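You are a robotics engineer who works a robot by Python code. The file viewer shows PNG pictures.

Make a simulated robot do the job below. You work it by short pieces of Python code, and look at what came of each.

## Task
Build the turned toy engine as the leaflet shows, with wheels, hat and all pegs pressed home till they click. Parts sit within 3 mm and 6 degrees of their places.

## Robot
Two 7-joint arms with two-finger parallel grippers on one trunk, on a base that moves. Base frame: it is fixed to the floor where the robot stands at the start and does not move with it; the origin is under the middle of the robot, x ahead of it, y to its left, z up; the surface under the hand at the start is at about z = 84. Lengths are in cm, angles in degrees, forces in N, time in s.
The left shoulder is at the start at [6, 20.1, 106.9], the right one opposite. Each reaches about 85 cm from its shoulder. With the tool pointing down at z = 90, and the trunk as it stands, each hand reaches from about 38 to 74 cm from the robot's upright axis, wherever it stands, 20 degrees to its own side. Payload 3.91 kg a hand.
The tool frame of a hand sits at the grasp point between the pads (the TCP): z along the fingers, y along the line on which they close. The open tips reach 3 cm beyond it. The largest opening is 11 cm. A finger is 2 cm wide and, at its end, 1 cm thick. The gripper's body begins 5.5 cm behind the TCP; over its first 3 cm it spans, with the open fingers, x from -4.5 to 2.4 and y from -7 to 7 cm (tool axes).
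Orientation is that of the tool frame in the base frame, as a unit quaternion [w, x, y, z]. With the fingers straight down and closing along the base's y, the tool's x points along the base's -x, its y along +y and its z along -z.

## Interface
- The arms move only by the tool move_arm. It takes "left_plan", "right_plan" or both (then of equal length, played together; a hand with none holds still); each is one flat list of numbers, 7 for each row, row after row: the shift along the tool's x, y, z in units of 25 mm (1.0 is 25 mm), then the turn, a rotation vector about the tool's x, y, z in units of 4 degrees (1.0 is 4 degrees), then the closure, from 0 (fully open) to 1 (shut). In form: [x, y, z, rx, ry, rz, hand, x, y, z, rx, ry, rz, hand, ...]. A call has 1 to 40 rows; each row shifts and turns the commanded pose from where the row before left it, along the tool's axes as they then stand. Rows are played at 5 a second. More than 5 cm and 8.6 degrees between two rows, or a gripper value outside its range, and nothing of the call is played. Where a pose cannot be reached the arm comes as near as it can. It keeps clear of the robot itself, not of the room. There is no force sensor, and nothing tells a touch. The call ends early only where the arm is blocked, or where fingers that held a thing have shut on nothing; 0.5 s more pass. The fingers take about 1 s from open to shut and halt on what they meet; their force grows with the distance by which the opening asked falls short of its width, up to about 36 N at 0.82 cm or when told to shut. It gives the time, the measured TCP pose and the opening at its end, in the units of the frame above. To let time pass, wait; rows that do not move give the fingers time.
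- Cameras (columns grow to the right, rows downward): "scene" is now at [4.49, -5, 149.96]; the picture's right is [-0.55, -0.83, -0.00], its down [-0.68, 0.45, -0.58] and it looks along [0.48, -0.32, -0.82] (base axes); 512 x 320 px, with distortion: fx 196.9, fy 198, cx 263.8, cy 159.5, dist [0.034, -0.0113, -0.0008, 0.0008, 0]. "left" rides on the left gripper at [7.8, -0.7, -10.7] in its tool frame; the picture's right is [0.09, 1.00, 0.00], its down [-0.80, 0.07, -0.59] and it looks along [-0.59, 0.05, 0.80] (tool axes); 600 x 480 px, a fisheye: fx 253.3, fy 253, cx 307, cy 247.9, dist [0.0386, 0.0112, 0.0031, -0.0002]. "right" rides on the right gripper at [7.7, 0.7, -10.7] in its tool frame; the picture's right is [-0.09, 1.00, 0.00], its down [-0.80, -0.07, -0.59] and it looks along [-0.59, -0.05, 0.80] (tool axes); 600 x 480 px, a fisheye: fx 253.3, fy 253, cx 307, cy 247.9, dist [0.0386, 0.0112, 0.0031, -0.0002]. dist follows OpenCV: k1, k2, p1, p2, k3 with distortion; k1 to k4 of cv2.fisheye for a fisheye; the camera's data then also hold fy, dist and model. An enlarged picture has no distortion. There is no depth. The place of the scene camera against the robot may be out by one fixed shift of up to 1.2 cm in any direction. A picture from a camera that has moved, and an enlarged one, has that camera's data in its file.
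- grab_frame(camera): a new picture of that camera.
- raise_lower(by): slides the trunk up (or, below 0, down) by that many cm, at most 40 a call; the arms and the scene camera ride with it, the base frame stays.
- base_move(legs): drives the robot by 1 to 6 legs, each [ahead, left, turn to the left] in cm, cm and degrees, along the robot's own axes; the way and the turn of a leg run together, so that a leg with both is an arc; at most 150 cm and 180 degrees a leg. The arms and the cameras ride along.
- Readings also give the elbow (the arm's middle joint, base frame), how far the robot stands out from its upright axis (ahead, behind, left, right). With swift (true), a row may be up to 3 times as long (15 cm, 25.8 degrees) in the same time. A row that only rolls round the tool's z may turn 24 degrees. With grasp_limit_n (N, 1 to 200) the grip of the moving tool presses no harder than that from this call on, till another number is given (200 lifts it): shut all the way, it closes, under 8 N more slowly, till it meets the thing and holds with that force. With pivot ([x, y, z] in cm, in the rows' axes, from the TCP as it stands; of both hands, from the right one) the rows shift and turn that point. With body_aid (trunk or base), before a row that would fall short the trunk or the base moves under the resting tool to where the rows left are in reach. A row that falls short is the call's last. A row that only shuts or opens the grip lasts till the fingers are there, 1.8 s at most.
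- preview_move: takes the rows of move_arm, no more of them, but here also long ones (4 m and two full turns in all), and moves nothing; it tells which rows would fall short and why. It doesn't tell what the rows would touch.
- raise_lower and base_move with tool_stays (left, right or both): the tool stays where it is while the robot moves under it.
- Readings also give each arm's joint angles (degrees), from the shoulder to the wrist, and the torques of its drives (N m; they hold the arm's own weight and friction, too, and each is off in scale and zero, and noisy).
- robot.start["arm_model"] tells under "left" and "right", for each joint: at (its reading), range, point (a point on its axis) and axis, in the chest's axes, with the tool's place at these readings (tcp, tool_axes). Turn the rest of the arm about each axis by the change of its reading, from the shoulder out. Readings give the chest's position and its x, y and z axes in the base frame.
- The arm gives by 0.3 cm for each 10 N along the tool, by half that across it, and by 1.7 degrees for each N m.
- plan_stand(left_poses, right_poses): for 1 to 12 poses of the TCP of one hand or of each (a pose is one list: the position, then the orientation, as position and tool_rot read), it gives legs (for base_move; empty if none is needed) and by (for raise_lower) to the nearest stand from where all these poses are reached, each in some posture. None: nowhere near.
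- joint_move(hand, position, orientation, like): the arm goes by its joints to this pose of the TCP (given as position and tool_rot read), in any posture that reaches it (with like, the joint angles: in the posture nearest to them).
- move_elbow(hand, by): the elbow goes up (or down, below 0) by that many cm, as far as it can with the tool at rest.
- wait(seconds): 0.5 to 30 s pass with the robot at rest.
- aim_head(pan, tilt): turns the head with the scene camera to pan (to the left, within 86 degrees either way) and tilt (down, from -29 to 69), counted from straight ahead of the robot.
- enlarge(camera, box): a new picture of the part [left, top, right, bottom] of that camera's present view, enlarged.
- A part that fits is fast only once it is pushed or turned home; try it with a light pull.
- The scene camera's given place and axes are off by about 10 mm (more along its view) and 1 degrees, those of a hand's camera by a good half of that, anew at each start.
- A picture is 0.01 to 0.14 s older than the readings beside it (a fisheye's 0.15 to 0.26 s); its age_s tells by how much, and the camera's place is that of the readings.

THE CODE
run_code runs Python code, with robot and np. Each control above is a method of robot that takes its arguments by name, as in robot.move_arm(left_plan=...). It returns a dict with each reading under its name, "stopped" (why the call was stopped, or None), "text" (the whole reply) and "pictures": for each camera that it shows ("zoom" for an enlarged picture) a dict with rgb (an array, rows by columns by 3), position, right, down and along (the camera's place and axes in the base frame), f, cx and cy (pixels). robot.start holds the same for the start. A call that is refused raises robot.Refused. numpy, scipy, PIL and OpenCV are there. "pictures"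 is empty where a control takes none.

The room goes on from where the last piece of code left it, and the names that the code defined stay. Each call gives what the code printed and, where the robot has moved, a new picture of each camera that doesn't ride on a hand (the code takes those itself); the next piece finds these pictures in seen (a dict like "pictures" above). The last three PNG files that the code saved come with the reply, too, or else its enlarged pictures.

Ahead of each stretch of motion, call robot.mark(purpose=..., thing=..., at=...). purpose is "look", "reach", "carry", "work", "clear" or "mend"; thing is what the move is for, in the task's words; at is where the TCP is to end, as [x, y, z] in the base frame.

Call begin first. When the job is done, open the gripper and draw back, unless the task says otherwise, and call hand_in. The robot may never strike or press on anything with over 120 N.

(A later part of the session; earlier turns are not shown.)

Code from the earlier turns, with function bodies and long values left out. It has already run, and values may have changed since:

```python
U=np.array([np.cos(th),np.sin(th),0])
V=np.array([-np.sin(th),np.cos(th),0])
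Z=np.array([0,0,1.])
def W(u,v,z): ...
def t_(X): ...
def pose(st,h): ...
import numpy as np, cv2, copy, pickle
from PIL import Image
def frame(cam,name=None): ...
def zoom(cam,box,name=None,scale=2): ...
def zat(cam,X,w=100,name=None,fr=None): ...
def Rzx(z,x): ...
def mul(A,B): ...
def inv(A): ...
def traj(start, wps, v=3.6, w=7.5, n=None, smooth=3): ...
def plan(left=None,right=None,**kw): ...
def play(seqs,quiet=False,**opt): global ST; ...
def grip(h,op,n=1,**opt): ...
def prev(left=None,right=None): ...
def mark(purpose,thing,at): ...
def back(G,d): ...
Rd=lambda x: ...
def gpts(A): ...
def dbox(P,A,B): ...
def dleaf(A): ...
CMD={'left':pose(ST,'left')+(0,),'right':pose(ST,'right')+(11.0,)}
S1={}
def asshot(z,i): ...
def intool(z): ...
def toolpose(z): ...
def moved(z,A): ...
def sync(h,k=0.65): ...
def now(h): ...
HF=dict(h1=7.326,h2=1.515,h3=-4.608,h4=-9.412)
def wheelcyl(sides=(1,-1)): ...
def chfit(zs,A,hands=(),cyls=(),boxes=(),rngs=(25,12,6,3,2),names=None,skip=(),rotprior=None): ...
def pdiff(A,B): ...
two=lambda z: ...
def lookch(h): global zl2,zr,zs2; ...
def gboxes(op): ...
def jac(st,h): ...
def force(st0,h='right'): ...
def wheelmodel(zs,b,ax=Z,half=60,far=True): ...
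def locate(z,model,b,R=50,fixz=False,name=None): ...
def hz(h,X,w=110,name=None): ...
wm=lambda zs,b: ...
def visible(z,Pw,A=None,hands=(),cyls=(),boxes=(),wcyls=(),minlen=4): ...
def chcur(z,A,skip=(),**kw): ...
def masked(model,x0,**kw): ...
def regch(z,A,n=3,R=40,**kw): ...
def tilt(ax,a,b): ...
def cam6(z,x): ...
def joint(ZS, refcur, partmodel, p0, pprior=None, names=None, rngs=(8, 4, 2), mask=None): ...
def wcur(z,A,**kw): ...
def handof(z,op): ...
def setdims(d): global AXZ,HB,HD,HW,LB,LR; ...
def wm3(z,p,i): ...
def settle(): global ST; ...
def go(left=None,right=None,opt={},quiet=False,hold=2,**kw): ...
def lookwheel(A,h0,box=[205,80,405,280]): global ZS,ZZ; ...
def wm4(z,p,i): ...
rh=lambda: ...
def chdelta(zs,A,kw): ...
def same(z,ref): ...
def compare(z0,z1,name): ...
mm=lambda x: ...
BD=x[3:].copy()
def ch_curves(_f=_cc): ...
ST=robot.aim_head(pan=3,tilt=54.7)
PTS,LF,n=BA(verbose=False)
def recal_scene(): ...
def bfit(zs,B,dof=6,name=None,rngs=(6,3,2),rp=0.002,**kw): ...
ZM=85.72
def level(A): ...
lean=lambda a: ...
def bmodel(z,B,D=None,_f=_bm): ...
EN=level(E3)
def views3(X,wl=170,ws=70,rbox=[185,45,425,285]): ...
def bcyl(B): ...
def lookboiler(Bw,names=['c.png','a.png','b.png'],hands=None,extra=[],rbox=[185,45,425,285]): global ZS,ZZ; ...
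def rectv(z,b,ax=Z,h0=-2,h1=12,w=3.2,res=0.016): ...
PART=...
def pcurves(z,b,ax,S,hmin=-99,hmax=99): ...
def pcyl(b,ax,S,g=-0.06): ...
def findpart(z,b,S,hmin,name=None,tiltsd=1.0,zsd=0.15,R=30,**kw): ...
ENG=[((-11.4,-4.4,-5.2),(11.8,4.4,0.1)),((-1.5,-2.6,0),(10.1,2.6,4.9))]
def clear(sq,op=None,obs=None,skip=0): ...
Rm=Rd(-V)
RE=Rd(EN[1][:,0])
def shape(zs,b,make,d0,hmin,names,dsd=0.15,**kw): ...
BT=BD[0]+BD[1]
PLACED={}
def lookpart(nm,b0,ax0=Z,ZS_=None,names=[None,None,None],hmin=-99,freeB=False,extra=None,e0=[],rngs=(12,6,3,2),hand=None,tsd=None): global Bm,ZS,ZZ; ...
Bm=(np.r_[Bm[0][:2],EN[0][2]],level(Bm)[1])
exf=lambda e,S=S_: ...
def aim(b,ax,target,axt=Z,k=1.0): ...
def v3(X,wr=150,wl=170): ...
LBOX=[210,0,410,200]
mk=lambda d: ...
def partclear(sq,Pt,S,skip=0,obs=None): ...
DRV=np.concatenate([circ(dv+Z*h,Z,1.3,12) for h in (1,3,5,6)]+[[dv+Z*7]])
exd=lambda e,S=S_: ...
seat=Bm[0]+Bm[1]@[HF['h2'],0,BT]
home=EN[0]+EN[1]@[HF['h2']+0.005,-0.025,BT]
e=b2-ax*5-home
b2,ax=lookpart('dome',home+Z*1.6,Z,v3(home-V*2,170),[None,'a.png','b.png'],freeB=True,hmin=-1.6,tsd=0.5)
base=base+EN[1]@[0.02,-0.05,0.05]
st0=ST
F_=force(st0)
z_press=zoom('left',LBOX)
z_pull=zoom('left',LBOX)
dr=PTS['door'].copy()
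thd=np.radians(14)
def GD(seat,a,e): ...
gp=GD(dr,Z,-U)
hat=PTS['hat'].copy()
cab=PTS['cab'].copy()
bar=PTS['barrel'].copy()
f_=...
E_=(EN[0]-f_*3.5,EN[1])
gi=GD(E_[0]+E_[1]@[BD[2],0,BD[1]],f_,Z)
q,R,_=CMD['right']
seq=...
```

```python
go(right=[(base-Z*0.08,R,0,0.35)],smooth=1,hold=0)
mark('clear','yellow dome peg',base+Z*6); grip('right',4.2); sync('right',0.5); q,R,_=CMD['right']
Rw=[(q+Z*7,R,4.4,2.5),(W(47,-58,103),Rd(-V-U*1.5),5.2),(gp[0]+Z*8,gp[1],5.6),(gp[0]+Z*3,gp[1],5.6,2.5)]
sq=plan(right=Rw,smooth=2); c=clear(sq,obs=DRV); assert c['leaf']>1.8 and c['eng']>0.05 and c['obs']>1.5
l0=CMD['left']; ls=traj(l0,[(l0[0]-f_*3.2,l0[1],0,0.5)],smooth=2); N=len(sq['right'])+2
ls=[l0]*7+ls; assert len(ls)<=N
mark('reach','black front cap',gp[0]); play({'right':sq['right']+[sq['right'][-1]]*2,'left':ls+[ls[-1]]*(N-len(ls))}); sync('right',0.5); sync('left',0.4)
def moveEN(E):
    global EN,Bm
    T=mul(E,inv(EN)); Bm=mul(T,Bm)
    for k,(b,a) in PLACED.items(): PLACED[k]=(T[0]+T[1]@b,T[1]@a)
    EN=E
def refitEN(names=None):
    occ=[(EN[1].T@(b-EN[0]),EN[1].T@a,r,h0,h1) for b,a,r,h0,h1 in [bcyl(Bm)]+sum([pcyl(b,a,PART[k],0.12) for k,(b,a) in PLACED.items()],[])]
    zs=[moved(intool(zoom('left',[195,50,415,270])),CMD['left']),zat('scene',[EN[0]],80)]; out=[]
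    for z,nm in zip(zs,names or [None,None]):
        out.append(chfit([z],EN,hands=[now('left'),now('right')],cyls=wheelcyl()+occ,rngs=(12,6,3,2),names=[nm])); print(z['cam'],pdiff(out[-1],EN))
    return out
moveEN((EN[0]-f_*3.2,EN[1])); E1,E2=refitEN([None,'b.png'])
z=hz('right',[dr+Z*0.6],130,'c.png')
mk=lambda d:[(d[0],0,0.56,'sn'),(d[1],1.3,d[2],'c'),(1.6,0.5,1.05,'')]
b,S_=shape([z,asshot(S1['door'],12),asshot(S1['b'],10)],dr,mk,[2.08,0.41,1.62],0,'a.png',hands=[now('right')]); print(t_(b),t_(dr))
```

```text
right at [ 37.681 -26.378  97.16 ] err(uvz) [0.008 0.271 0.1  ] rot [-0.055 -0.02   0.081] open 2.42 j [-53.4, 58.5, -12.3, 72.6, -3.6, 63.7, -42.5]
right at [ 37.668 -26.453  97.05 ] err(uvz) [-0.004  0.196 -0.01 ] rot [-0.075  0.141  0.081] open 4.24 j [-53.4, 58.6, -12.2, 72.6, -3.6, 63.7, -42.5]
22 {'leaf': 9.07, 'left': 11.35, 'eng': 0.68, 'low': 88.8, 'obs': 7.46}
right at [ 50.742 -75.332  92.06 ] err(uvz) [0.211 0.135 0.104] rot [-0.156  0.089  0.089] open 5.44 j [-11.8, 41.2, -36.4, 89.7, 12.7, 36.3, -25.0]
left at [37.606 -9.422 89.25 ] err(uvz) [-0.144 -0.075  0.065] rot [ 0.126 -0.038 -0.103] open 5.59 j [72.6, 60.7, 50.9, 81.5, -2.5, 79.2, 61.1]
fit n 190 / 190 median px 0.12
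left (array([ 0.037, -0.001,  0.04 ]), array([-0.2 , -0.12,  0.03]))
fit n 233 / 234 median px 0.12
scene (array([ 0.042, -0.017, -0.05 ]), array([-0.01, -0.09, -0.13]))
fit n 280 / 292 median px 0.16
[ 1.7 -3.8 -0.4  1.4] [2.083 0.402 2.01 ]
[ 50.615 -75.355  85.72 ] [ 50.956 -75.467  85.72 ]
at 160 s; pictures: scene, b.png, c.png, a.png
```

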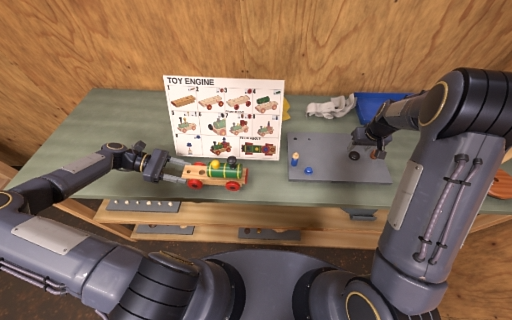

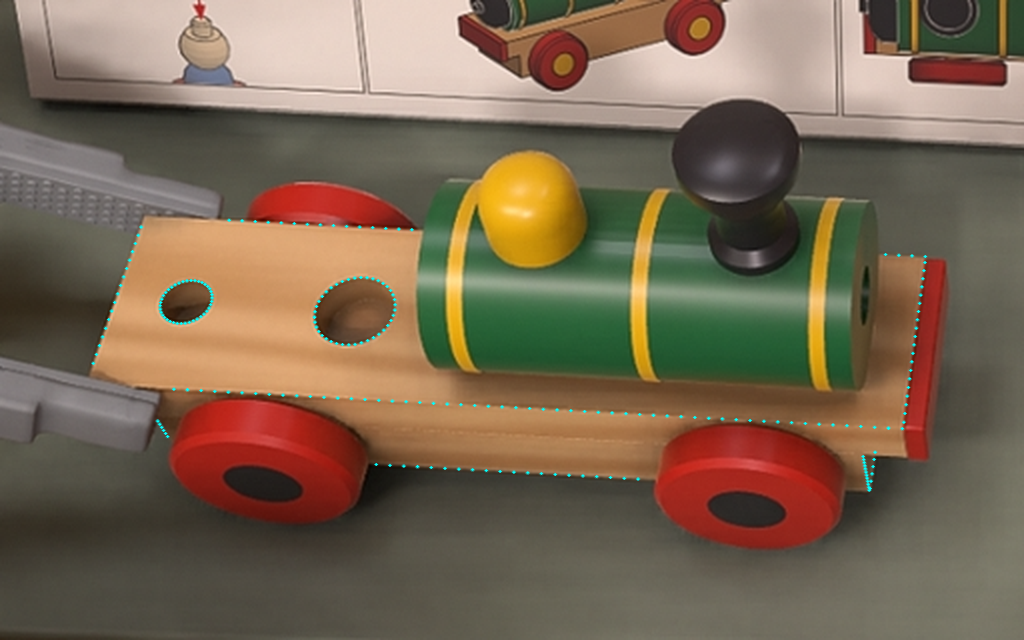

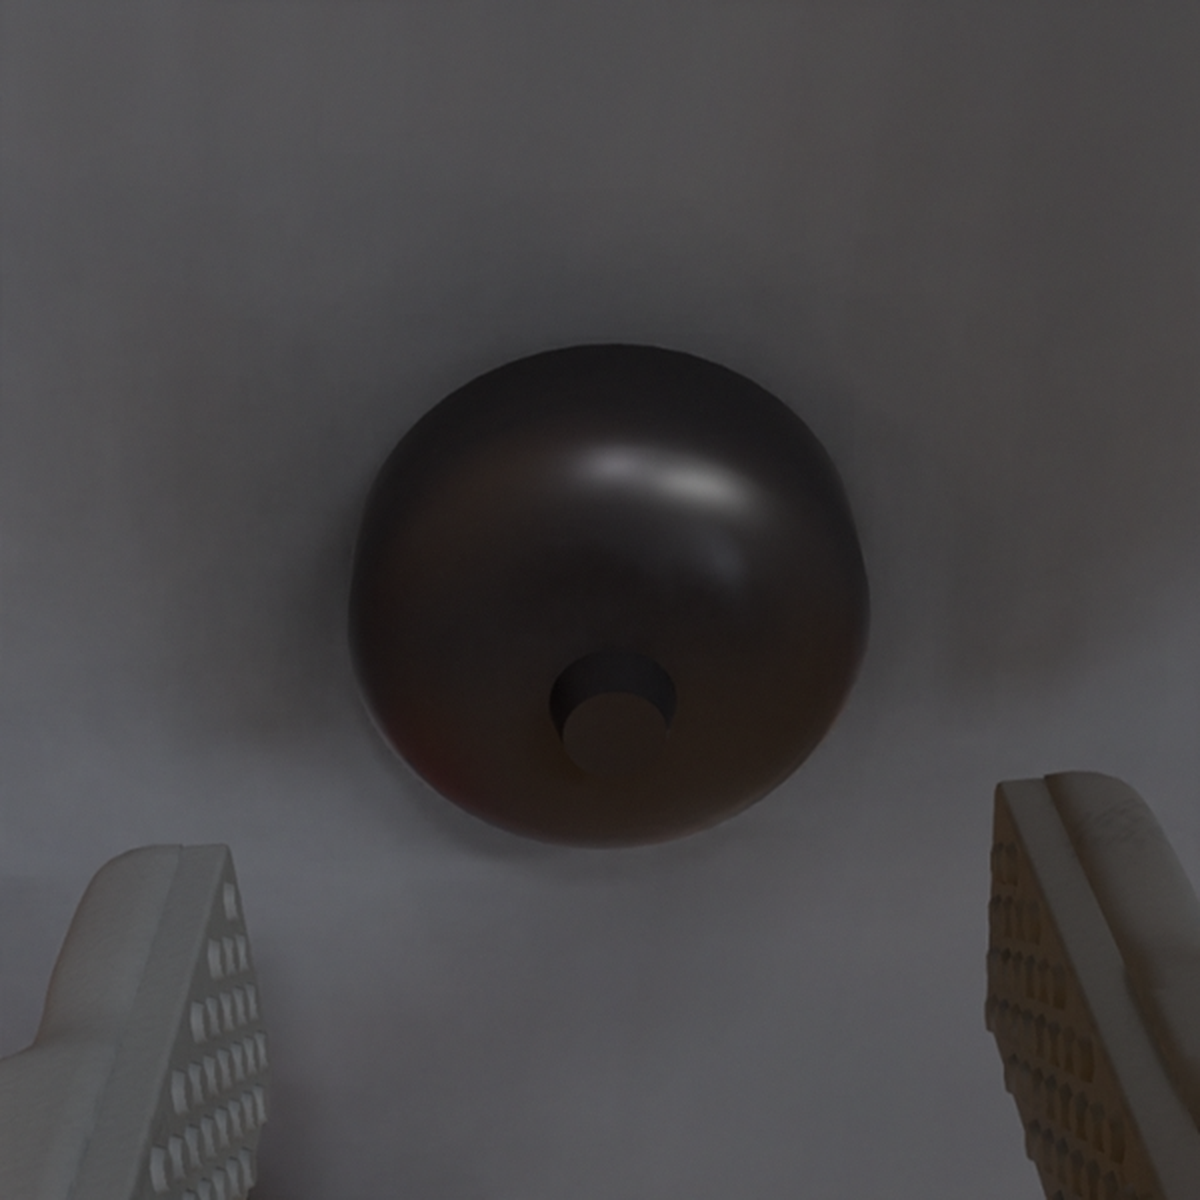

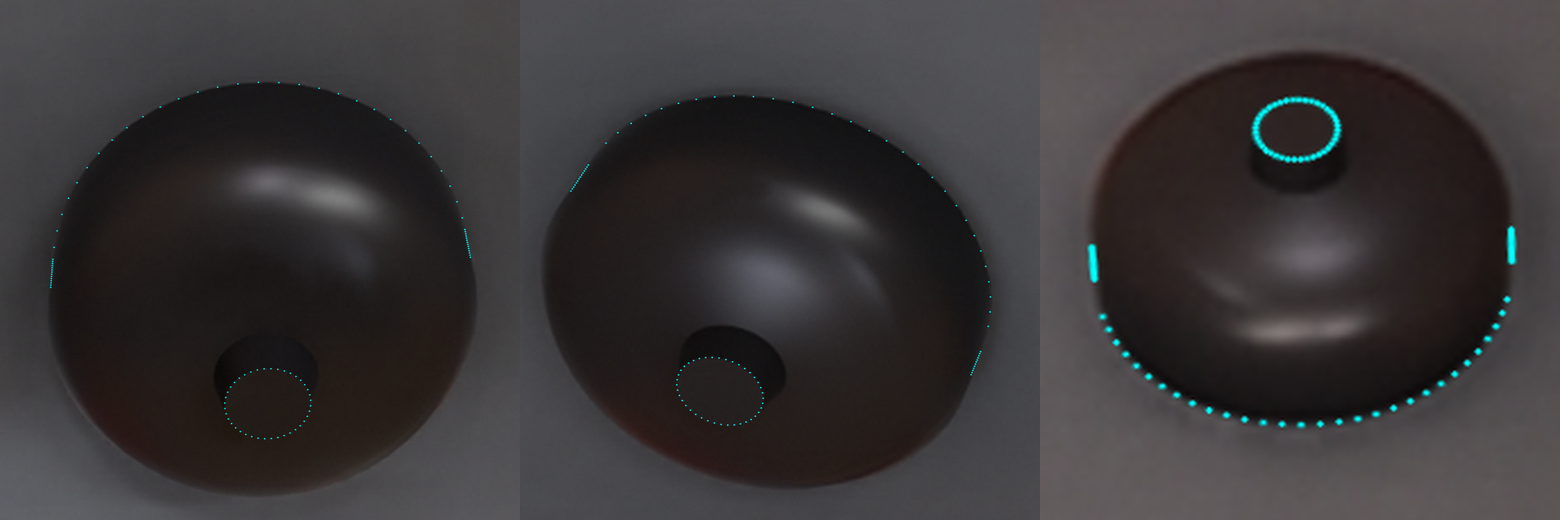

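```python
moveEN((EN[0]+EN[1]@[0.04,0,0],EN[1]))
mk=lambda d:[(d[0],0,d[3],'snf'),(d[1],1.3,d[2],'c')]
b,S_=shape([z,asshot(S1['door'],12),asshot(S1['b'],10)],b,mk,[2.083,0.402,2.01,0.9],0,'a.png',hands=[now('right')]); print(t_(b)); PART['door']=S_+[(0.78,-1.08,0,'sn')]
b1,ax=findpart(z,b,PART['door'],0,None,tiltsd=0.2,zsd=0.1,hands=[now('right')])
dr=(b+b1)/2; gp=GD(dr+Z*0.03,Z,-U); st0=ST
go(right=[gp+(5.3,1.2)],smooth=2,hold=0); print(force(st0)); grip('right',0,n=2); sync('right',0.3); assert 3.7<ST['right_opening']<4.3
z=hz('right',[dr+Z*0.6],150); b1,ax=findpart(z,dr,PART['door'],0,'b.png',tiltsd=0.5,zsd=0.1,hands=[now('right')])
q,R,_=CMD['right']; Pt=R.T@(b1-q); At=R.T@Z; print(Pt,At)
f_=EN[1][:,0]; seat=Bm[0]+Bm[1]@[BD[2],0,BD[1]]; Ri=GD(seat,f_,Z)[1]; tg=seat+f_*2.2-Ri@Pt
Rw=[(q+Z*2,R,0,1.0),(q+Z*12,R,0,3),(tg+Z*9+f_*3,Ri,0),(tg+f_*0.5+Z*1.5,Ri,0,2.5),(tg,Ri,0,1.2)]
sq=plan(right=Rw,smooth=2); c=clear(sq,4.1,obs=DRV); prev(right=sq['right'])
print([round(float(dbox(DRV,a,gboxes(4.1))),1) for a in sq['right']]); print([round(float(dbox(np.array([a[0]+a[1]@Pt]),EN,np.array(ENG))),1) for a in sq['right']])
```

```text
fit n 364 / 381 median px 0.22
[ 1.8 -3.7 -0.4  1.4] [2.084 0.402 2.007 0.848]
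[ 50.617 -75.356  85.72 ]
fit n 115 / 128 median px 0.11
found [ 50.635 -75.355  85.69 ] moved [ 0.018  0.    -0.03 ] tilt [-0.04 -0.05]
right at [ 50.138 -75.39   89.14 ] err(uvz) [-0.062 -0.035  0.169] rot [-0.156  0.089  0.089] open 5.44 j [-9.3, 43.5, -34.3, 91.4, 13.8, 31.8, -26.4]
[-0.1  0.1  0.8]
right at [ 50.157 -75.385  89.21 ] err(uvz) [-0.043 -0.03   0.239] rot [-0.128 -0.137  0.092] open 4.0 j [-9.4, 43.4, -34.3, 91.5, 13.8, 31.6, -26.4]
fit n 85 / 92 median px 0.14
found [ 50.693 -75.347  85.683] moved [ 0.067  0.008 -0.023] tilt [-0.36  0.04]
[0.339 0.006 3.374] [-0.243 -0.    -0.97 ]
28 {'leaf': 5.59, 'left': 21.99, 'eng': 1.45, 'low': 86.15, 'obs': 1.46}
every row is in reach
[17.1, 17.2, 17.7, 18.6, 19.9, 20.7, 19.7, 17.6, 15.5, 13.5, 11.7, 10.2, 9.0, 7.8, 6.7, 6.2, 6.5, 7.5, 8.7, 8.0, 6.9, 6.0, 4.8, 3.0, 1.5, 1.5, 1.8, 1.9]
[42.5, 42.5, 42.5, 42.5, 42.8, 42.8, 41.6, 39.3, 36.8, 34.4, 31.9, 29.5, 27.2, 24.9, 22.8, 20.7, 18.4, 16.2, 14.1, 11.9, 9.7, 7.7, 6.0, 4.8, 3.2, 2.6, 2.2, 2.1]
at 163 s; pictures: scene, a.png, b.png
```

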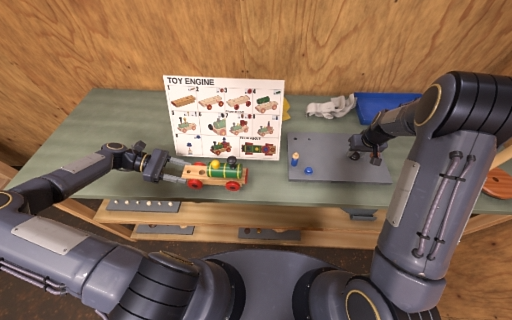

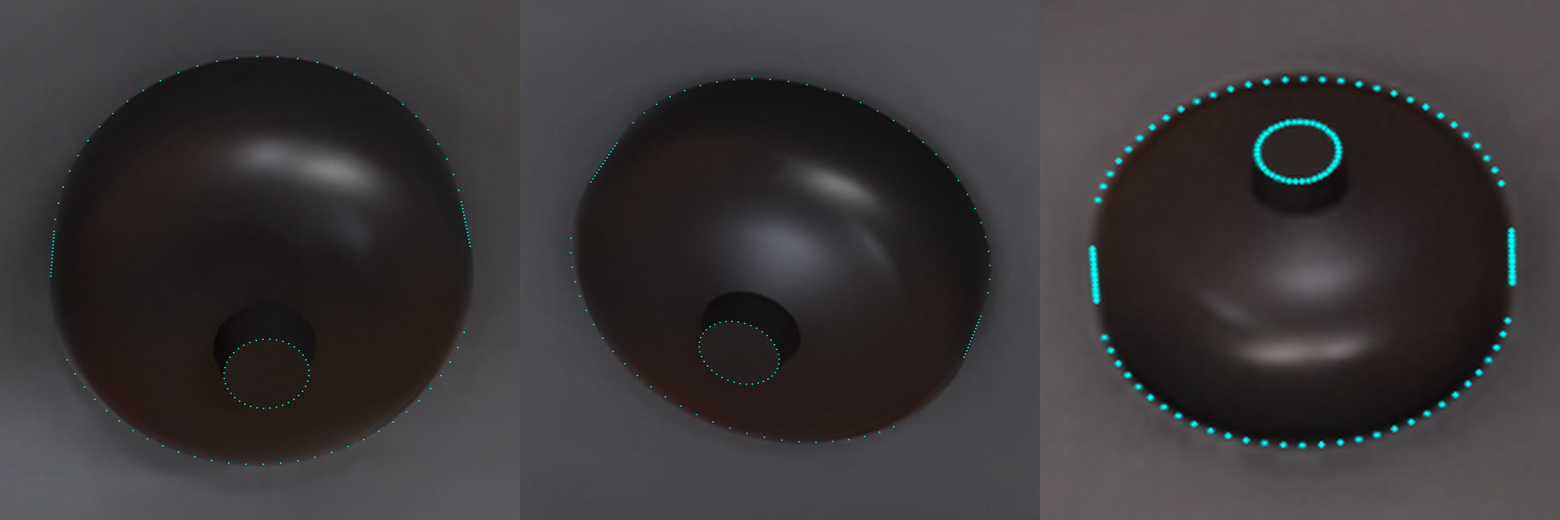

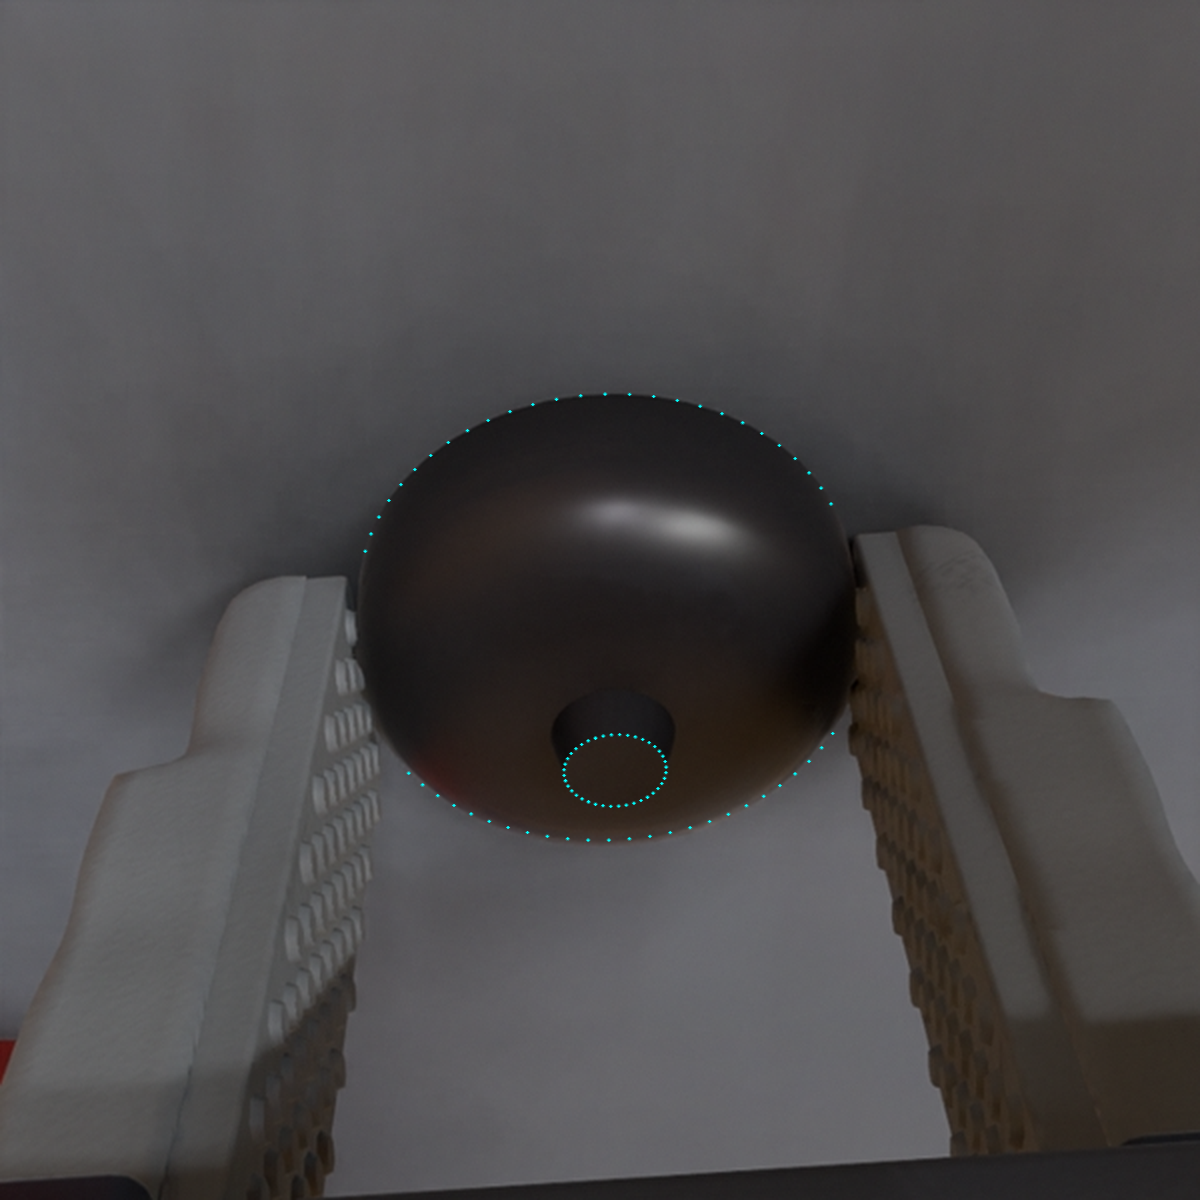

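```python
Rw=[(q+Z*2,R,0,1.0),(q+Z*12,R,0,3),(tg+Z*9+f_*2-U*1.0,Ri,0),(tg+Z*5+f_*0.5-U*1.0,Ri,0,2.5)]
sq=plan(right=Rw,smooth=2); c=clear(sq,4.1,obs=DRV); assert c['obs']>2.5 and c['eng']>1.5
mark('carry','black front cap',seat-Ri@Pt); go(right=Rw,smooth=2); sync('right',0.5); print([t_(p) for p in jac(ST,'right')[1][3:]])
zs_=zat('scene',[W(38,-45,96)],130,'b.png'); zl=zoom('left',[200,0,380,180],'a.png'); fr=frame('right','c.png')
```

```text
26 {'leaf': 8.98, 'left': 23.56, 'eng': 3.5, 'low': 86.14, 'obs': 3.63}
right at [ 36.715 -38.089  96.75 ] err(uvz) [-0.043 -0.113 -0.035] rot [-0.12  -0.012 -0.034] open 4.01 j [-19.2, 49.2, -17.5, 113.2, 89.2, 67.9, 22.1]
[array([ 25.647, -62.51 , 130.579]), array([ 29.139, -60.988, 121.354]), array([ 36.563, -57.762, 101.742]), array([ 36.592, -50.978, 100.016]), array([ 36.651, -37.893,  96.692])]
at 169 s; pictures: scene, b.png, a.png, c.png
```

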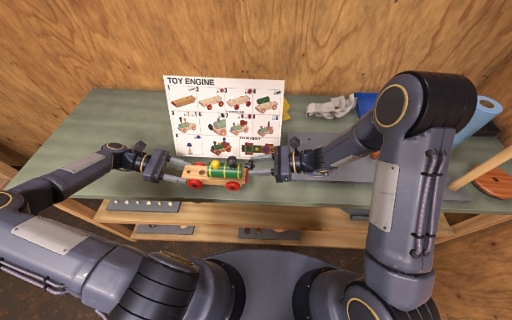

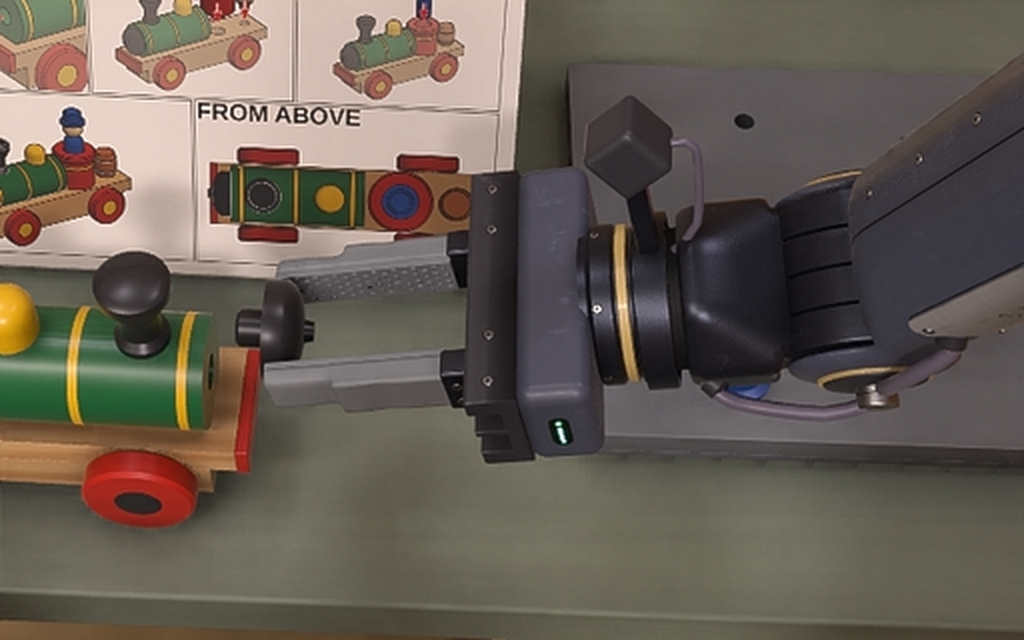

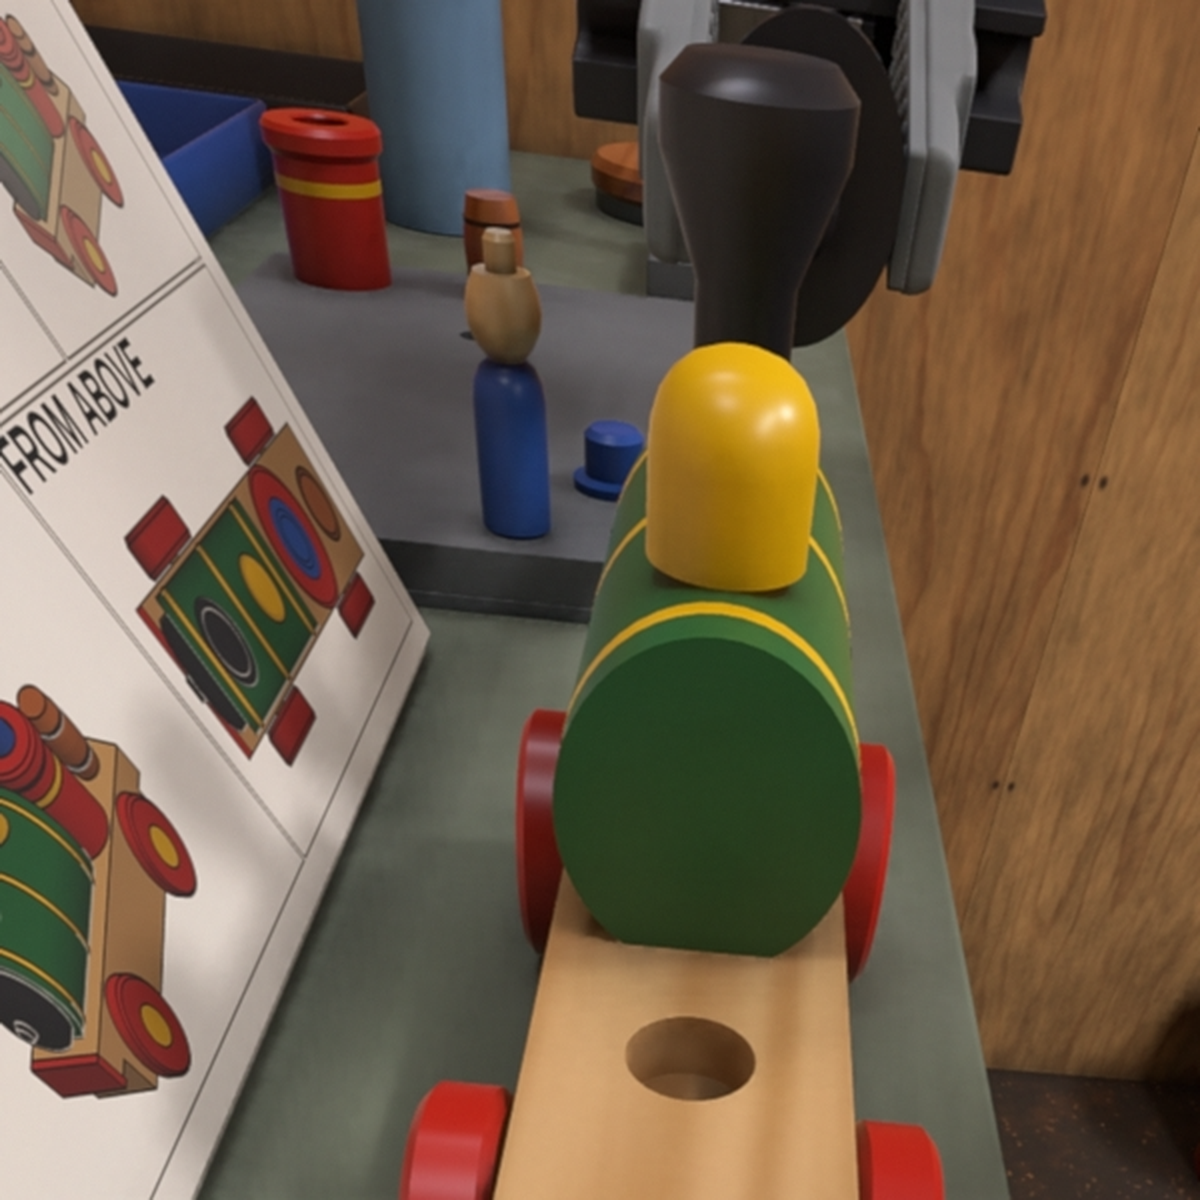

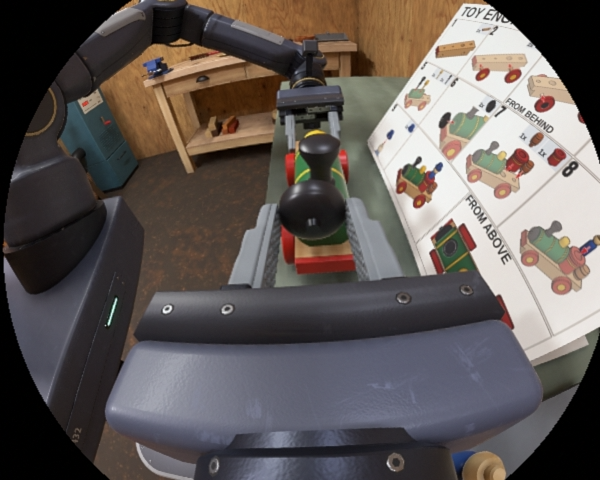

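```python
tg=seat+f_*1.9-Ri@Pt
go(right=[(tg+Z*1.5+f_*0.3-U*0.3,Ri,0,2),(tg,Ri,0,1.0)],smooth=2); sync('right',0.5); sync('left',0.3)
q,R,_=CMD['right']; b1=q+R@Pt
S_=PART['door']; exo=lambda e,S=S_:S[:2]+[(e[1],e[0],0,'sn')]
def vdoor(): return [hz('right',[seat-f_*0.5+Z*1.0],190),hz('left',[EN[0]+EN[1]@[0,0,2]],170),zat('scene',[seat-f_*2],64)]
b2,ax=lookpart('door',b1,f_,vdoor(),['c.png',None,'b.png'],freeB=True,extra=exo,e0=[-1.1,0.78])
seat=Bm[0]+Bm[1]@[BD[2],0,BD[1]]; print('tip-hole',EN[1].T@(b2-ax*1.25-seat))
```

```text
right at [ 37.752 -36.955  91.81 ] err(uvz) [-0.008  0.221  0.025] rot [-0.064 -0.056  0.022] open 4.01 j [-17.2, 58.2, -16.7, 108.6, 91.9, 68.8, 17.2]
fit n 1250 / 1279 median px 0.21
  right [ 0.058 -0.036 -0.039] [2.8 2.1 0.7]
  left [0.028 0.058 0.055] [-1.6 -0.2  2.3]
  scene [-0.125 -0.003  0.318] [ 0.1  1.  -0.7]
door seat in engine frame [11.922  0.144  2.299] axis [-0.    0.17  0.56] vs kin [ 0.089 -0.079  0.044] extra [-1.174  0.753]
 boiler holes [array([-0.032,  0.01 ,  0.   ]), array([-0.032,  0.006,  0.   ])]
tip-hole [0.656 0.128 0.052]
at 171 s; pictures: scene, c.png, b.png
```

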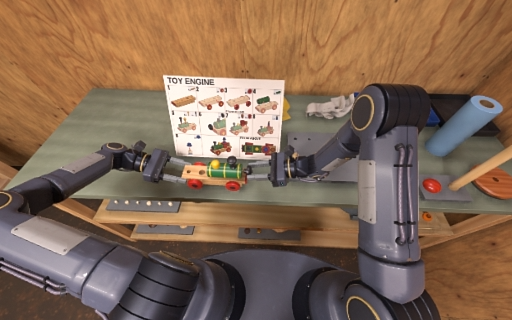

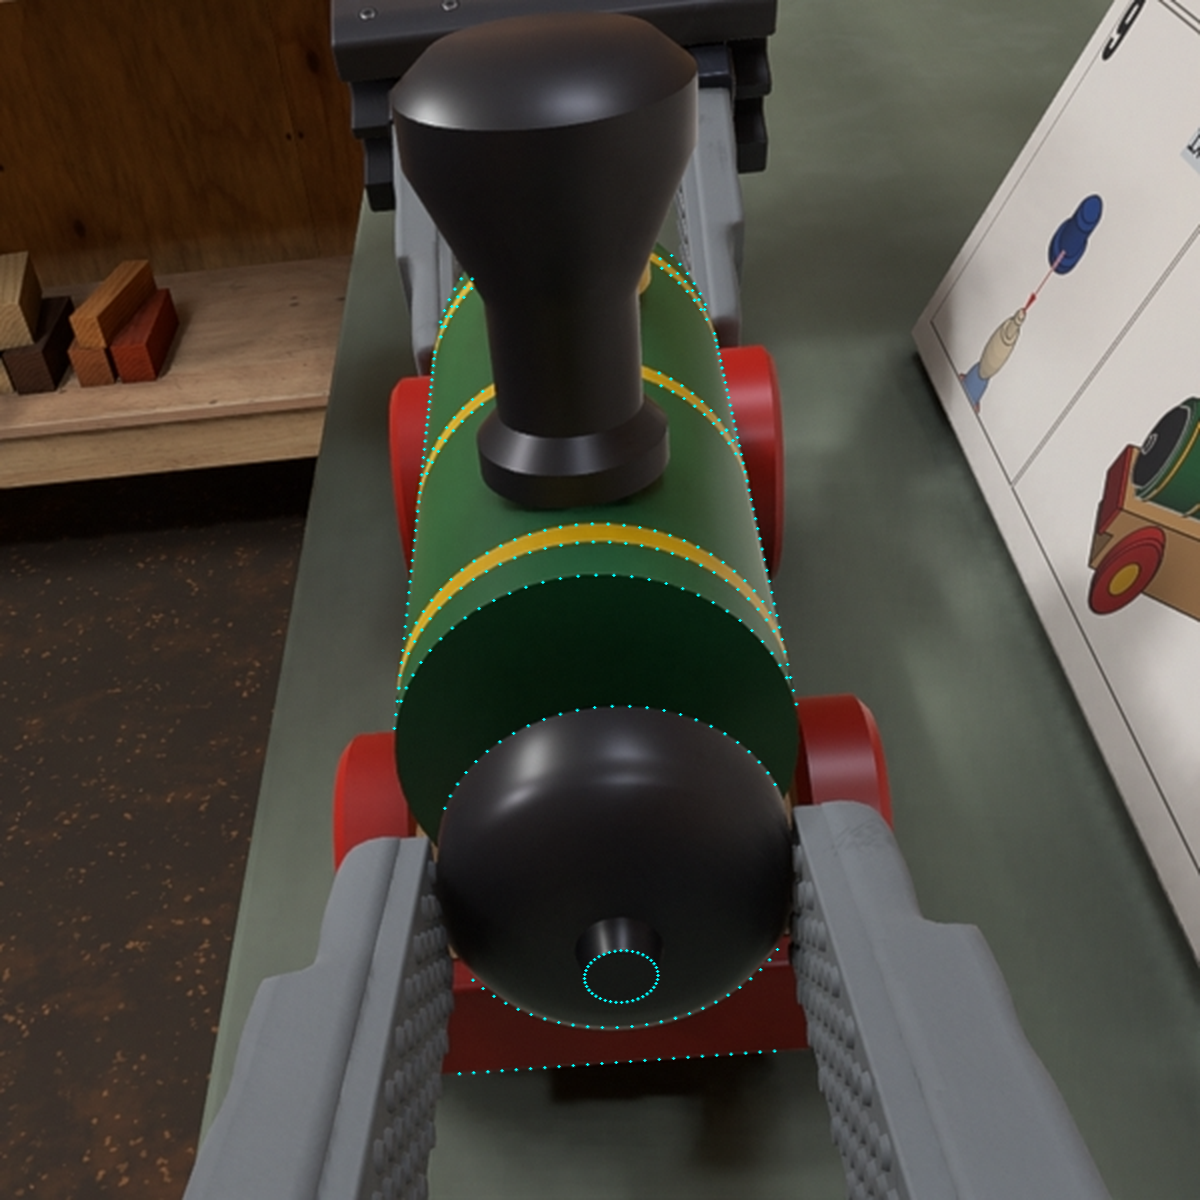

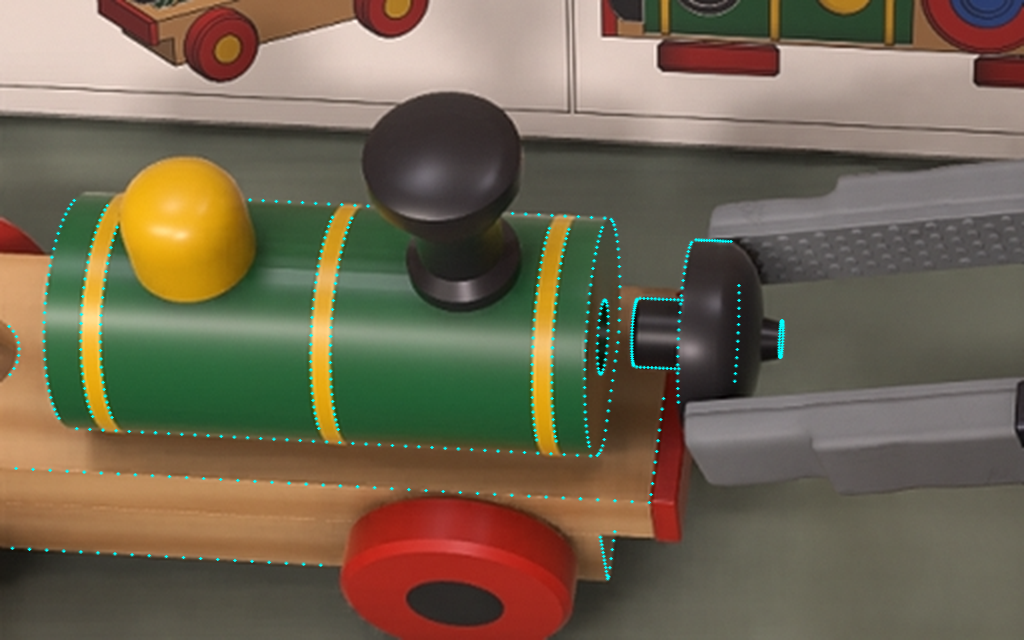

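```python
import inspect
print(t_(b2),t_(ax),t_(seat),t_(f_))
base,R=aim(b2,ax,seat,f_)
print(t_(base),t_(CMD['right'][0]), (CMD['right'][0]-base)@f_)
```

```text
[ 37.868 -33.812  91.362] [ 0.001 -1.     0.01 ] [ 37.739 -31.906  91.298] [-0.002 -1.     0.   ]
[ 37.629 -35.186  91.713] [ 37.767 -37.088  91.81 ] 1.9018887774990165
at 171 s; pictures: none, as the robot has not moved
```

```python
rf=lambda:round(float(((pose(ST,'right')[0]+toolpose(frame('right'))[0])/2-base)@f_),2)
mark('work','black front cap',base)
go(right=[(base+f_*1.45,R,0,0.25)],hold=1)
st0=ST; print(rf())
go(right=[(base+f_*0.1,R,0,0.25)])
print(rf(),force(st0),force(st0,'left'))
z=hz('right',[seat-f_*0.5+Z*1.0],190,'a.png'); zat('scene',[seat-f_*2],64,'b.png')
```

```text
right at [ 37.618 -36.669  91.83 ] err(uvz) [-0.008 -0.032  0.117] rot [-0.153  0.069  0.145] open 4.02 j [-17.4, 58.6, -16.1, 108.6, 92.5, 68.7, 16.9]
1.44
right at [ 37.692 -35.269  91.75 ] err(uvz) [0.064 0.017 0.037] rot [-0.153  0.069  0.145] open 4.02 j [-18.4, 59.3, -15.0, 108.2, 94.1, 67.4, 16.8]
0.15 [ 0.6  0.8 -0.5] [0.  0.5 0.1]
at 174 s; pictures: scene, a.png, b.png
```

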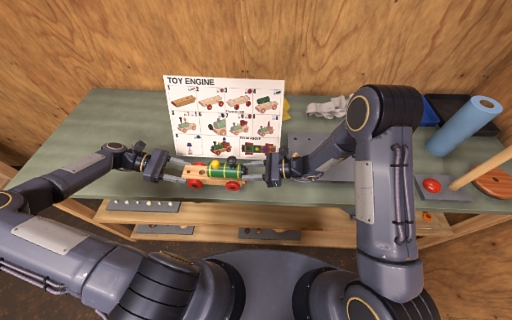

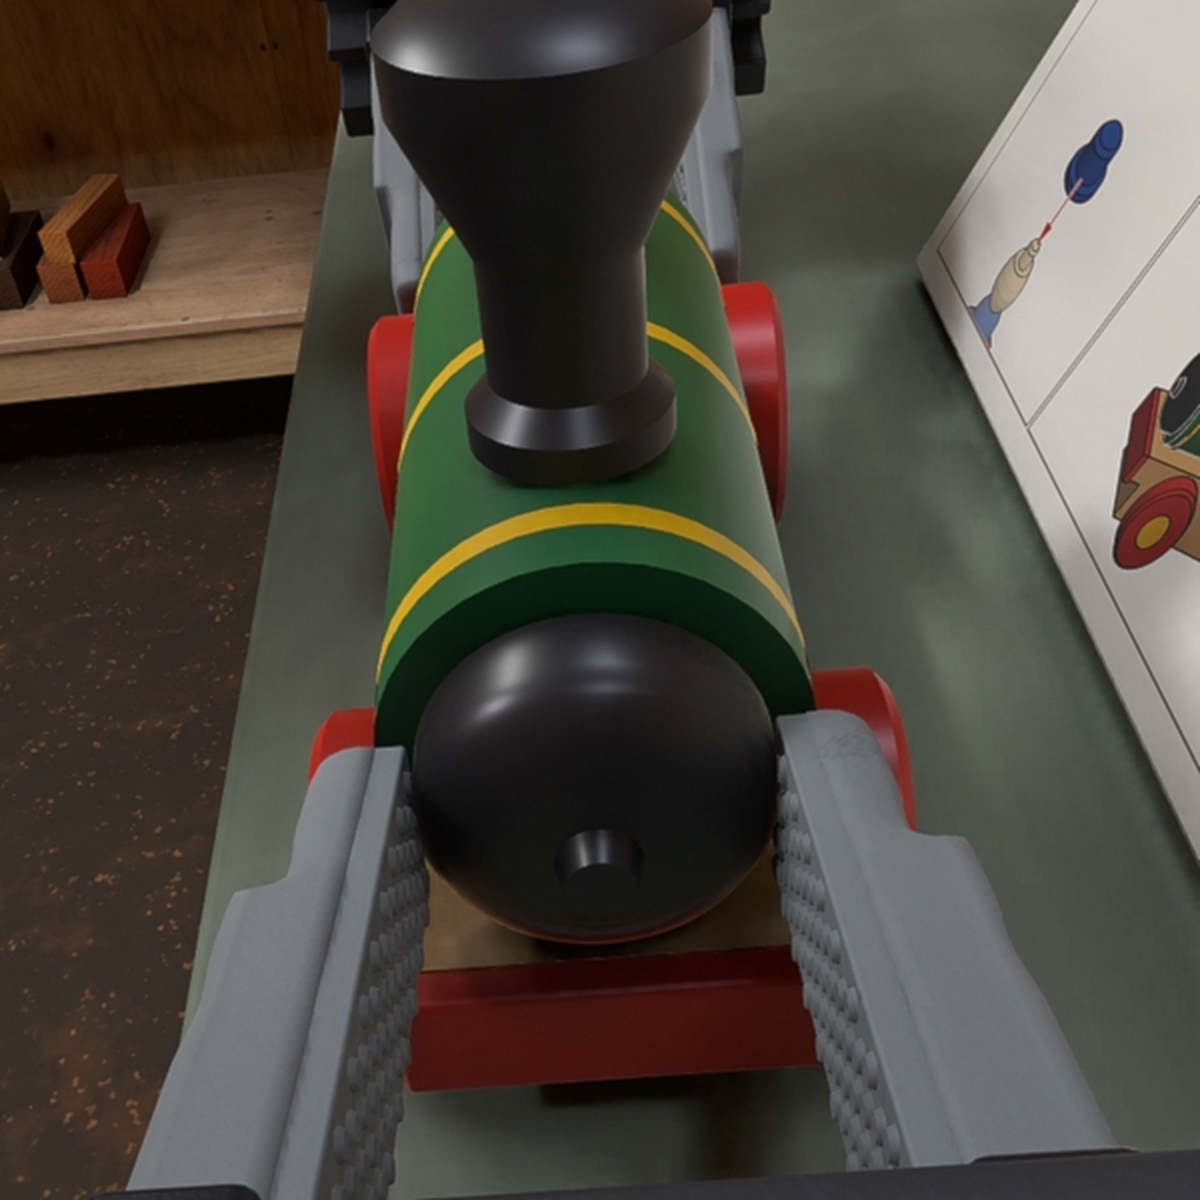

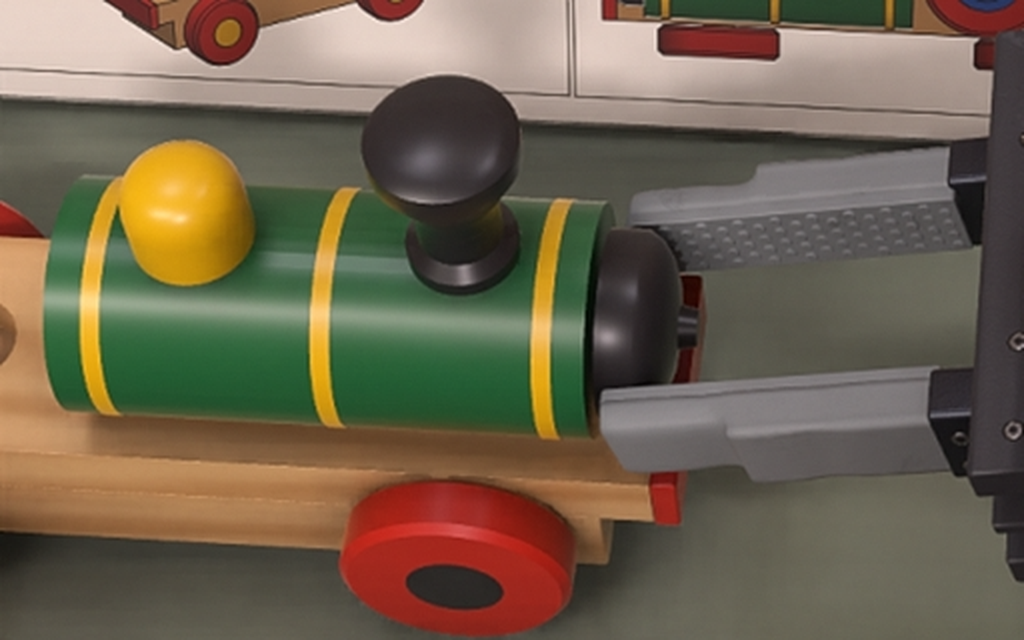

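```python
L0=CMD['left']; st1=ST
z_pre=zat('scene',[seat-f_*2],64); zr_pre=zat('right',[seat-f_*0.5+Z*1.0],190)
go(left=[(L0[0]+f_*0.55,L0[1],0,0.15)],right=[(base-f_*0.8,R,0,0.22)])
print(rf(),force(st1),force(st1,'left'))
z_press=zat('scene',[seat-f_*2],64,'b.png'); zr_press=zat('right',[seat-f_*0.5+Z*1.0],190,'a.png')
```

```text
left at [37.478 -9.32  89.15 ] err(uvz) [-0.244  0.611 -0.064] rot [0.131 0.096 0.158] open 5.59 j [72.6, 60.6, 50.9, 81.5, -2.5, 79.2, 61.1]
right at [ 37.675 -34.995  91.78 ] err(uvz) [ 0.045 -0.609  0.067] rot [-0.038  0.069  0.031] open 4.02 j [-18.4, 59.6, -14.6, 107.8, 94.3, 67.3, 16.9]
-0.23 [ -1.  -14.    3.9] [-0.8 13.3  0.4]
at 176 s; pictures: scene, b.png, a.png
```

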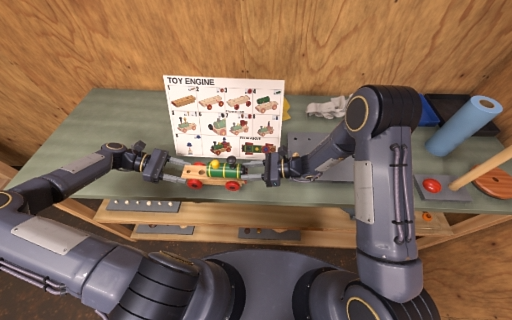

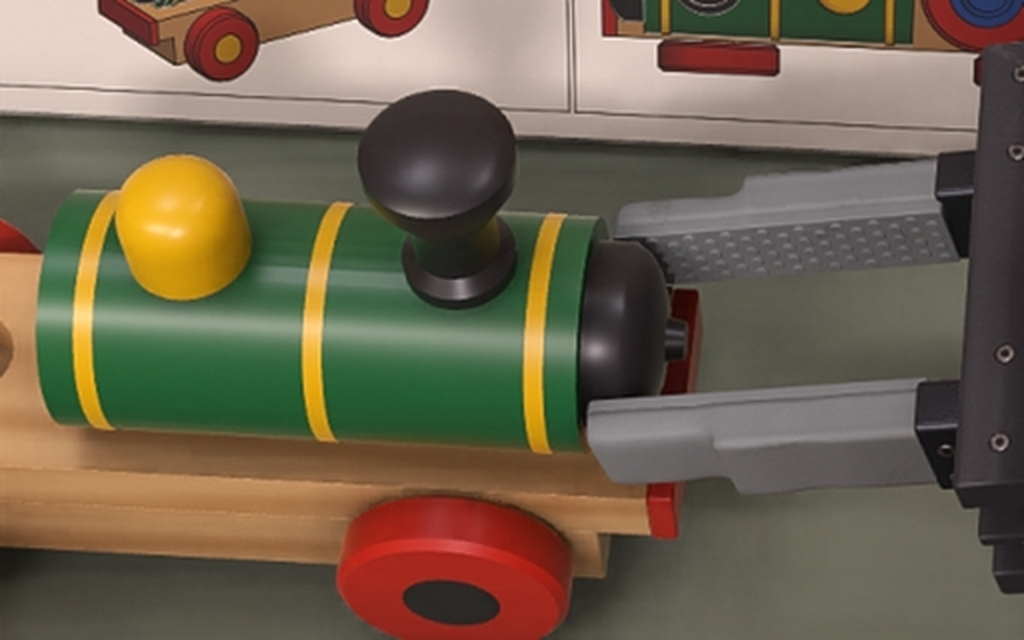

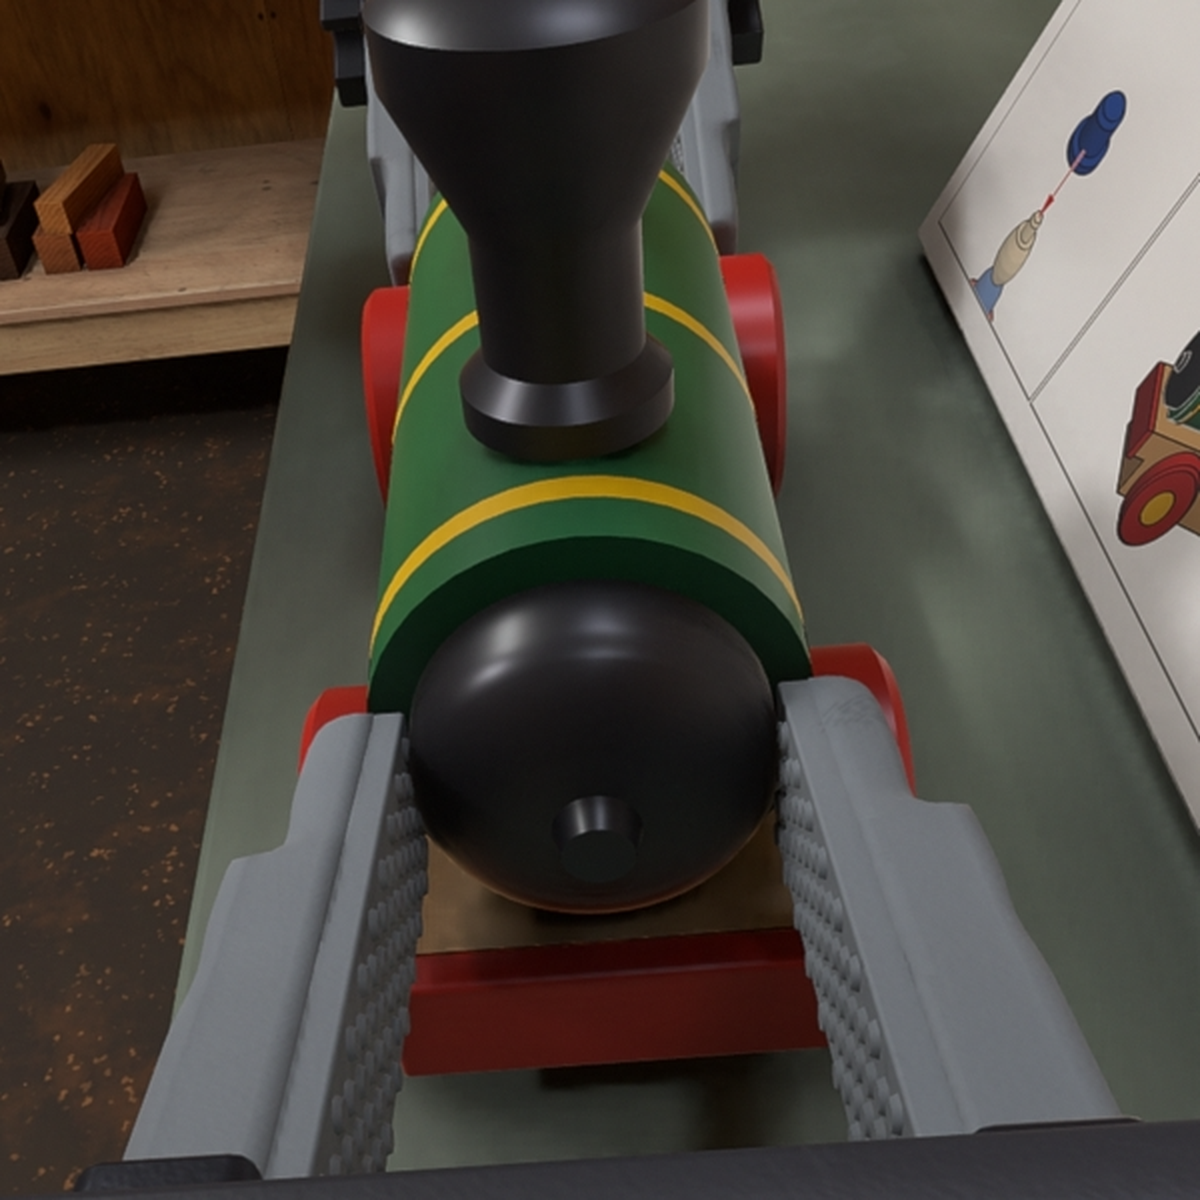

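```python
go(left=[(L0[0]+f_*0.85,L0[1],0,0.2)],right=[(base-f_*1.1,R,0,0.2)])
print('press',rf(),force(st1),force(st1,'left'))
z_press=zat('scene',[seat-f_*2],64); RB=[205,95,395,285]
zr_press=zat('right',[seat-f_*0.5+Z*1.0],190)
go(left=[(L0[0]-f_*0.2,L0[1],0,0.3)],right=[(base+f_*0.4,R,0,0.4)])
print('pull',rf(),force(st1),force(st1,'left'))
z_pull=zat('scene',[seat-f_*2],64); zr_pull=zat('right',[seat-f_*0.5+Z*1.0],190)
compare(z_press,z_pull,'a.png'); compare(zr_press,zr_pull,'b.png')
```

```text
left at [37.456 -9.274 89.15 ] err(uvz) [-0.265  0.958 -0.064] rot [0.398 0.131 0.462] open 5.59 j [72.6, 60.4, 50.8, 81.7, -2.5, 78.9, 61.3]
right at [ 37.738 -34.917  91.71 ] err(uvz) [ 0.108 -0.831 -0.003] rot [-0.208  0.113  0.09 ] open 4.02 j [-18.6, 59.5, -14.6, 107.7, 94.3, 67.0, 17.2]
press -0.26 [ -1.8 -20.9   3.4] [-1.2 20.1  0.3]
left at [37.614 -9.41  89.18 ] err(uvz) [-0.109 -0.228 -0.034] rot [ 0.023  0.058 -0.313] open 5.59 j [72.4, 60.5, 50.6, 81.6, -2.3, 79.3, 60.9]
right at [ 37.554 -35.211  91.63 ] err(uvz) [-0.074  0.375 -0.083] rot [0.129 0.167 0.198] open 4.0 j [-18.0, 59.3, -14.5, 108.2, 94.0, 67.3, 16.6]
pull 0.03 [ 1.   6.9 -1.9] [ 0.5 -7.4 -1.4]
at 180 s; pictures: scene, a.png, b.png
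```

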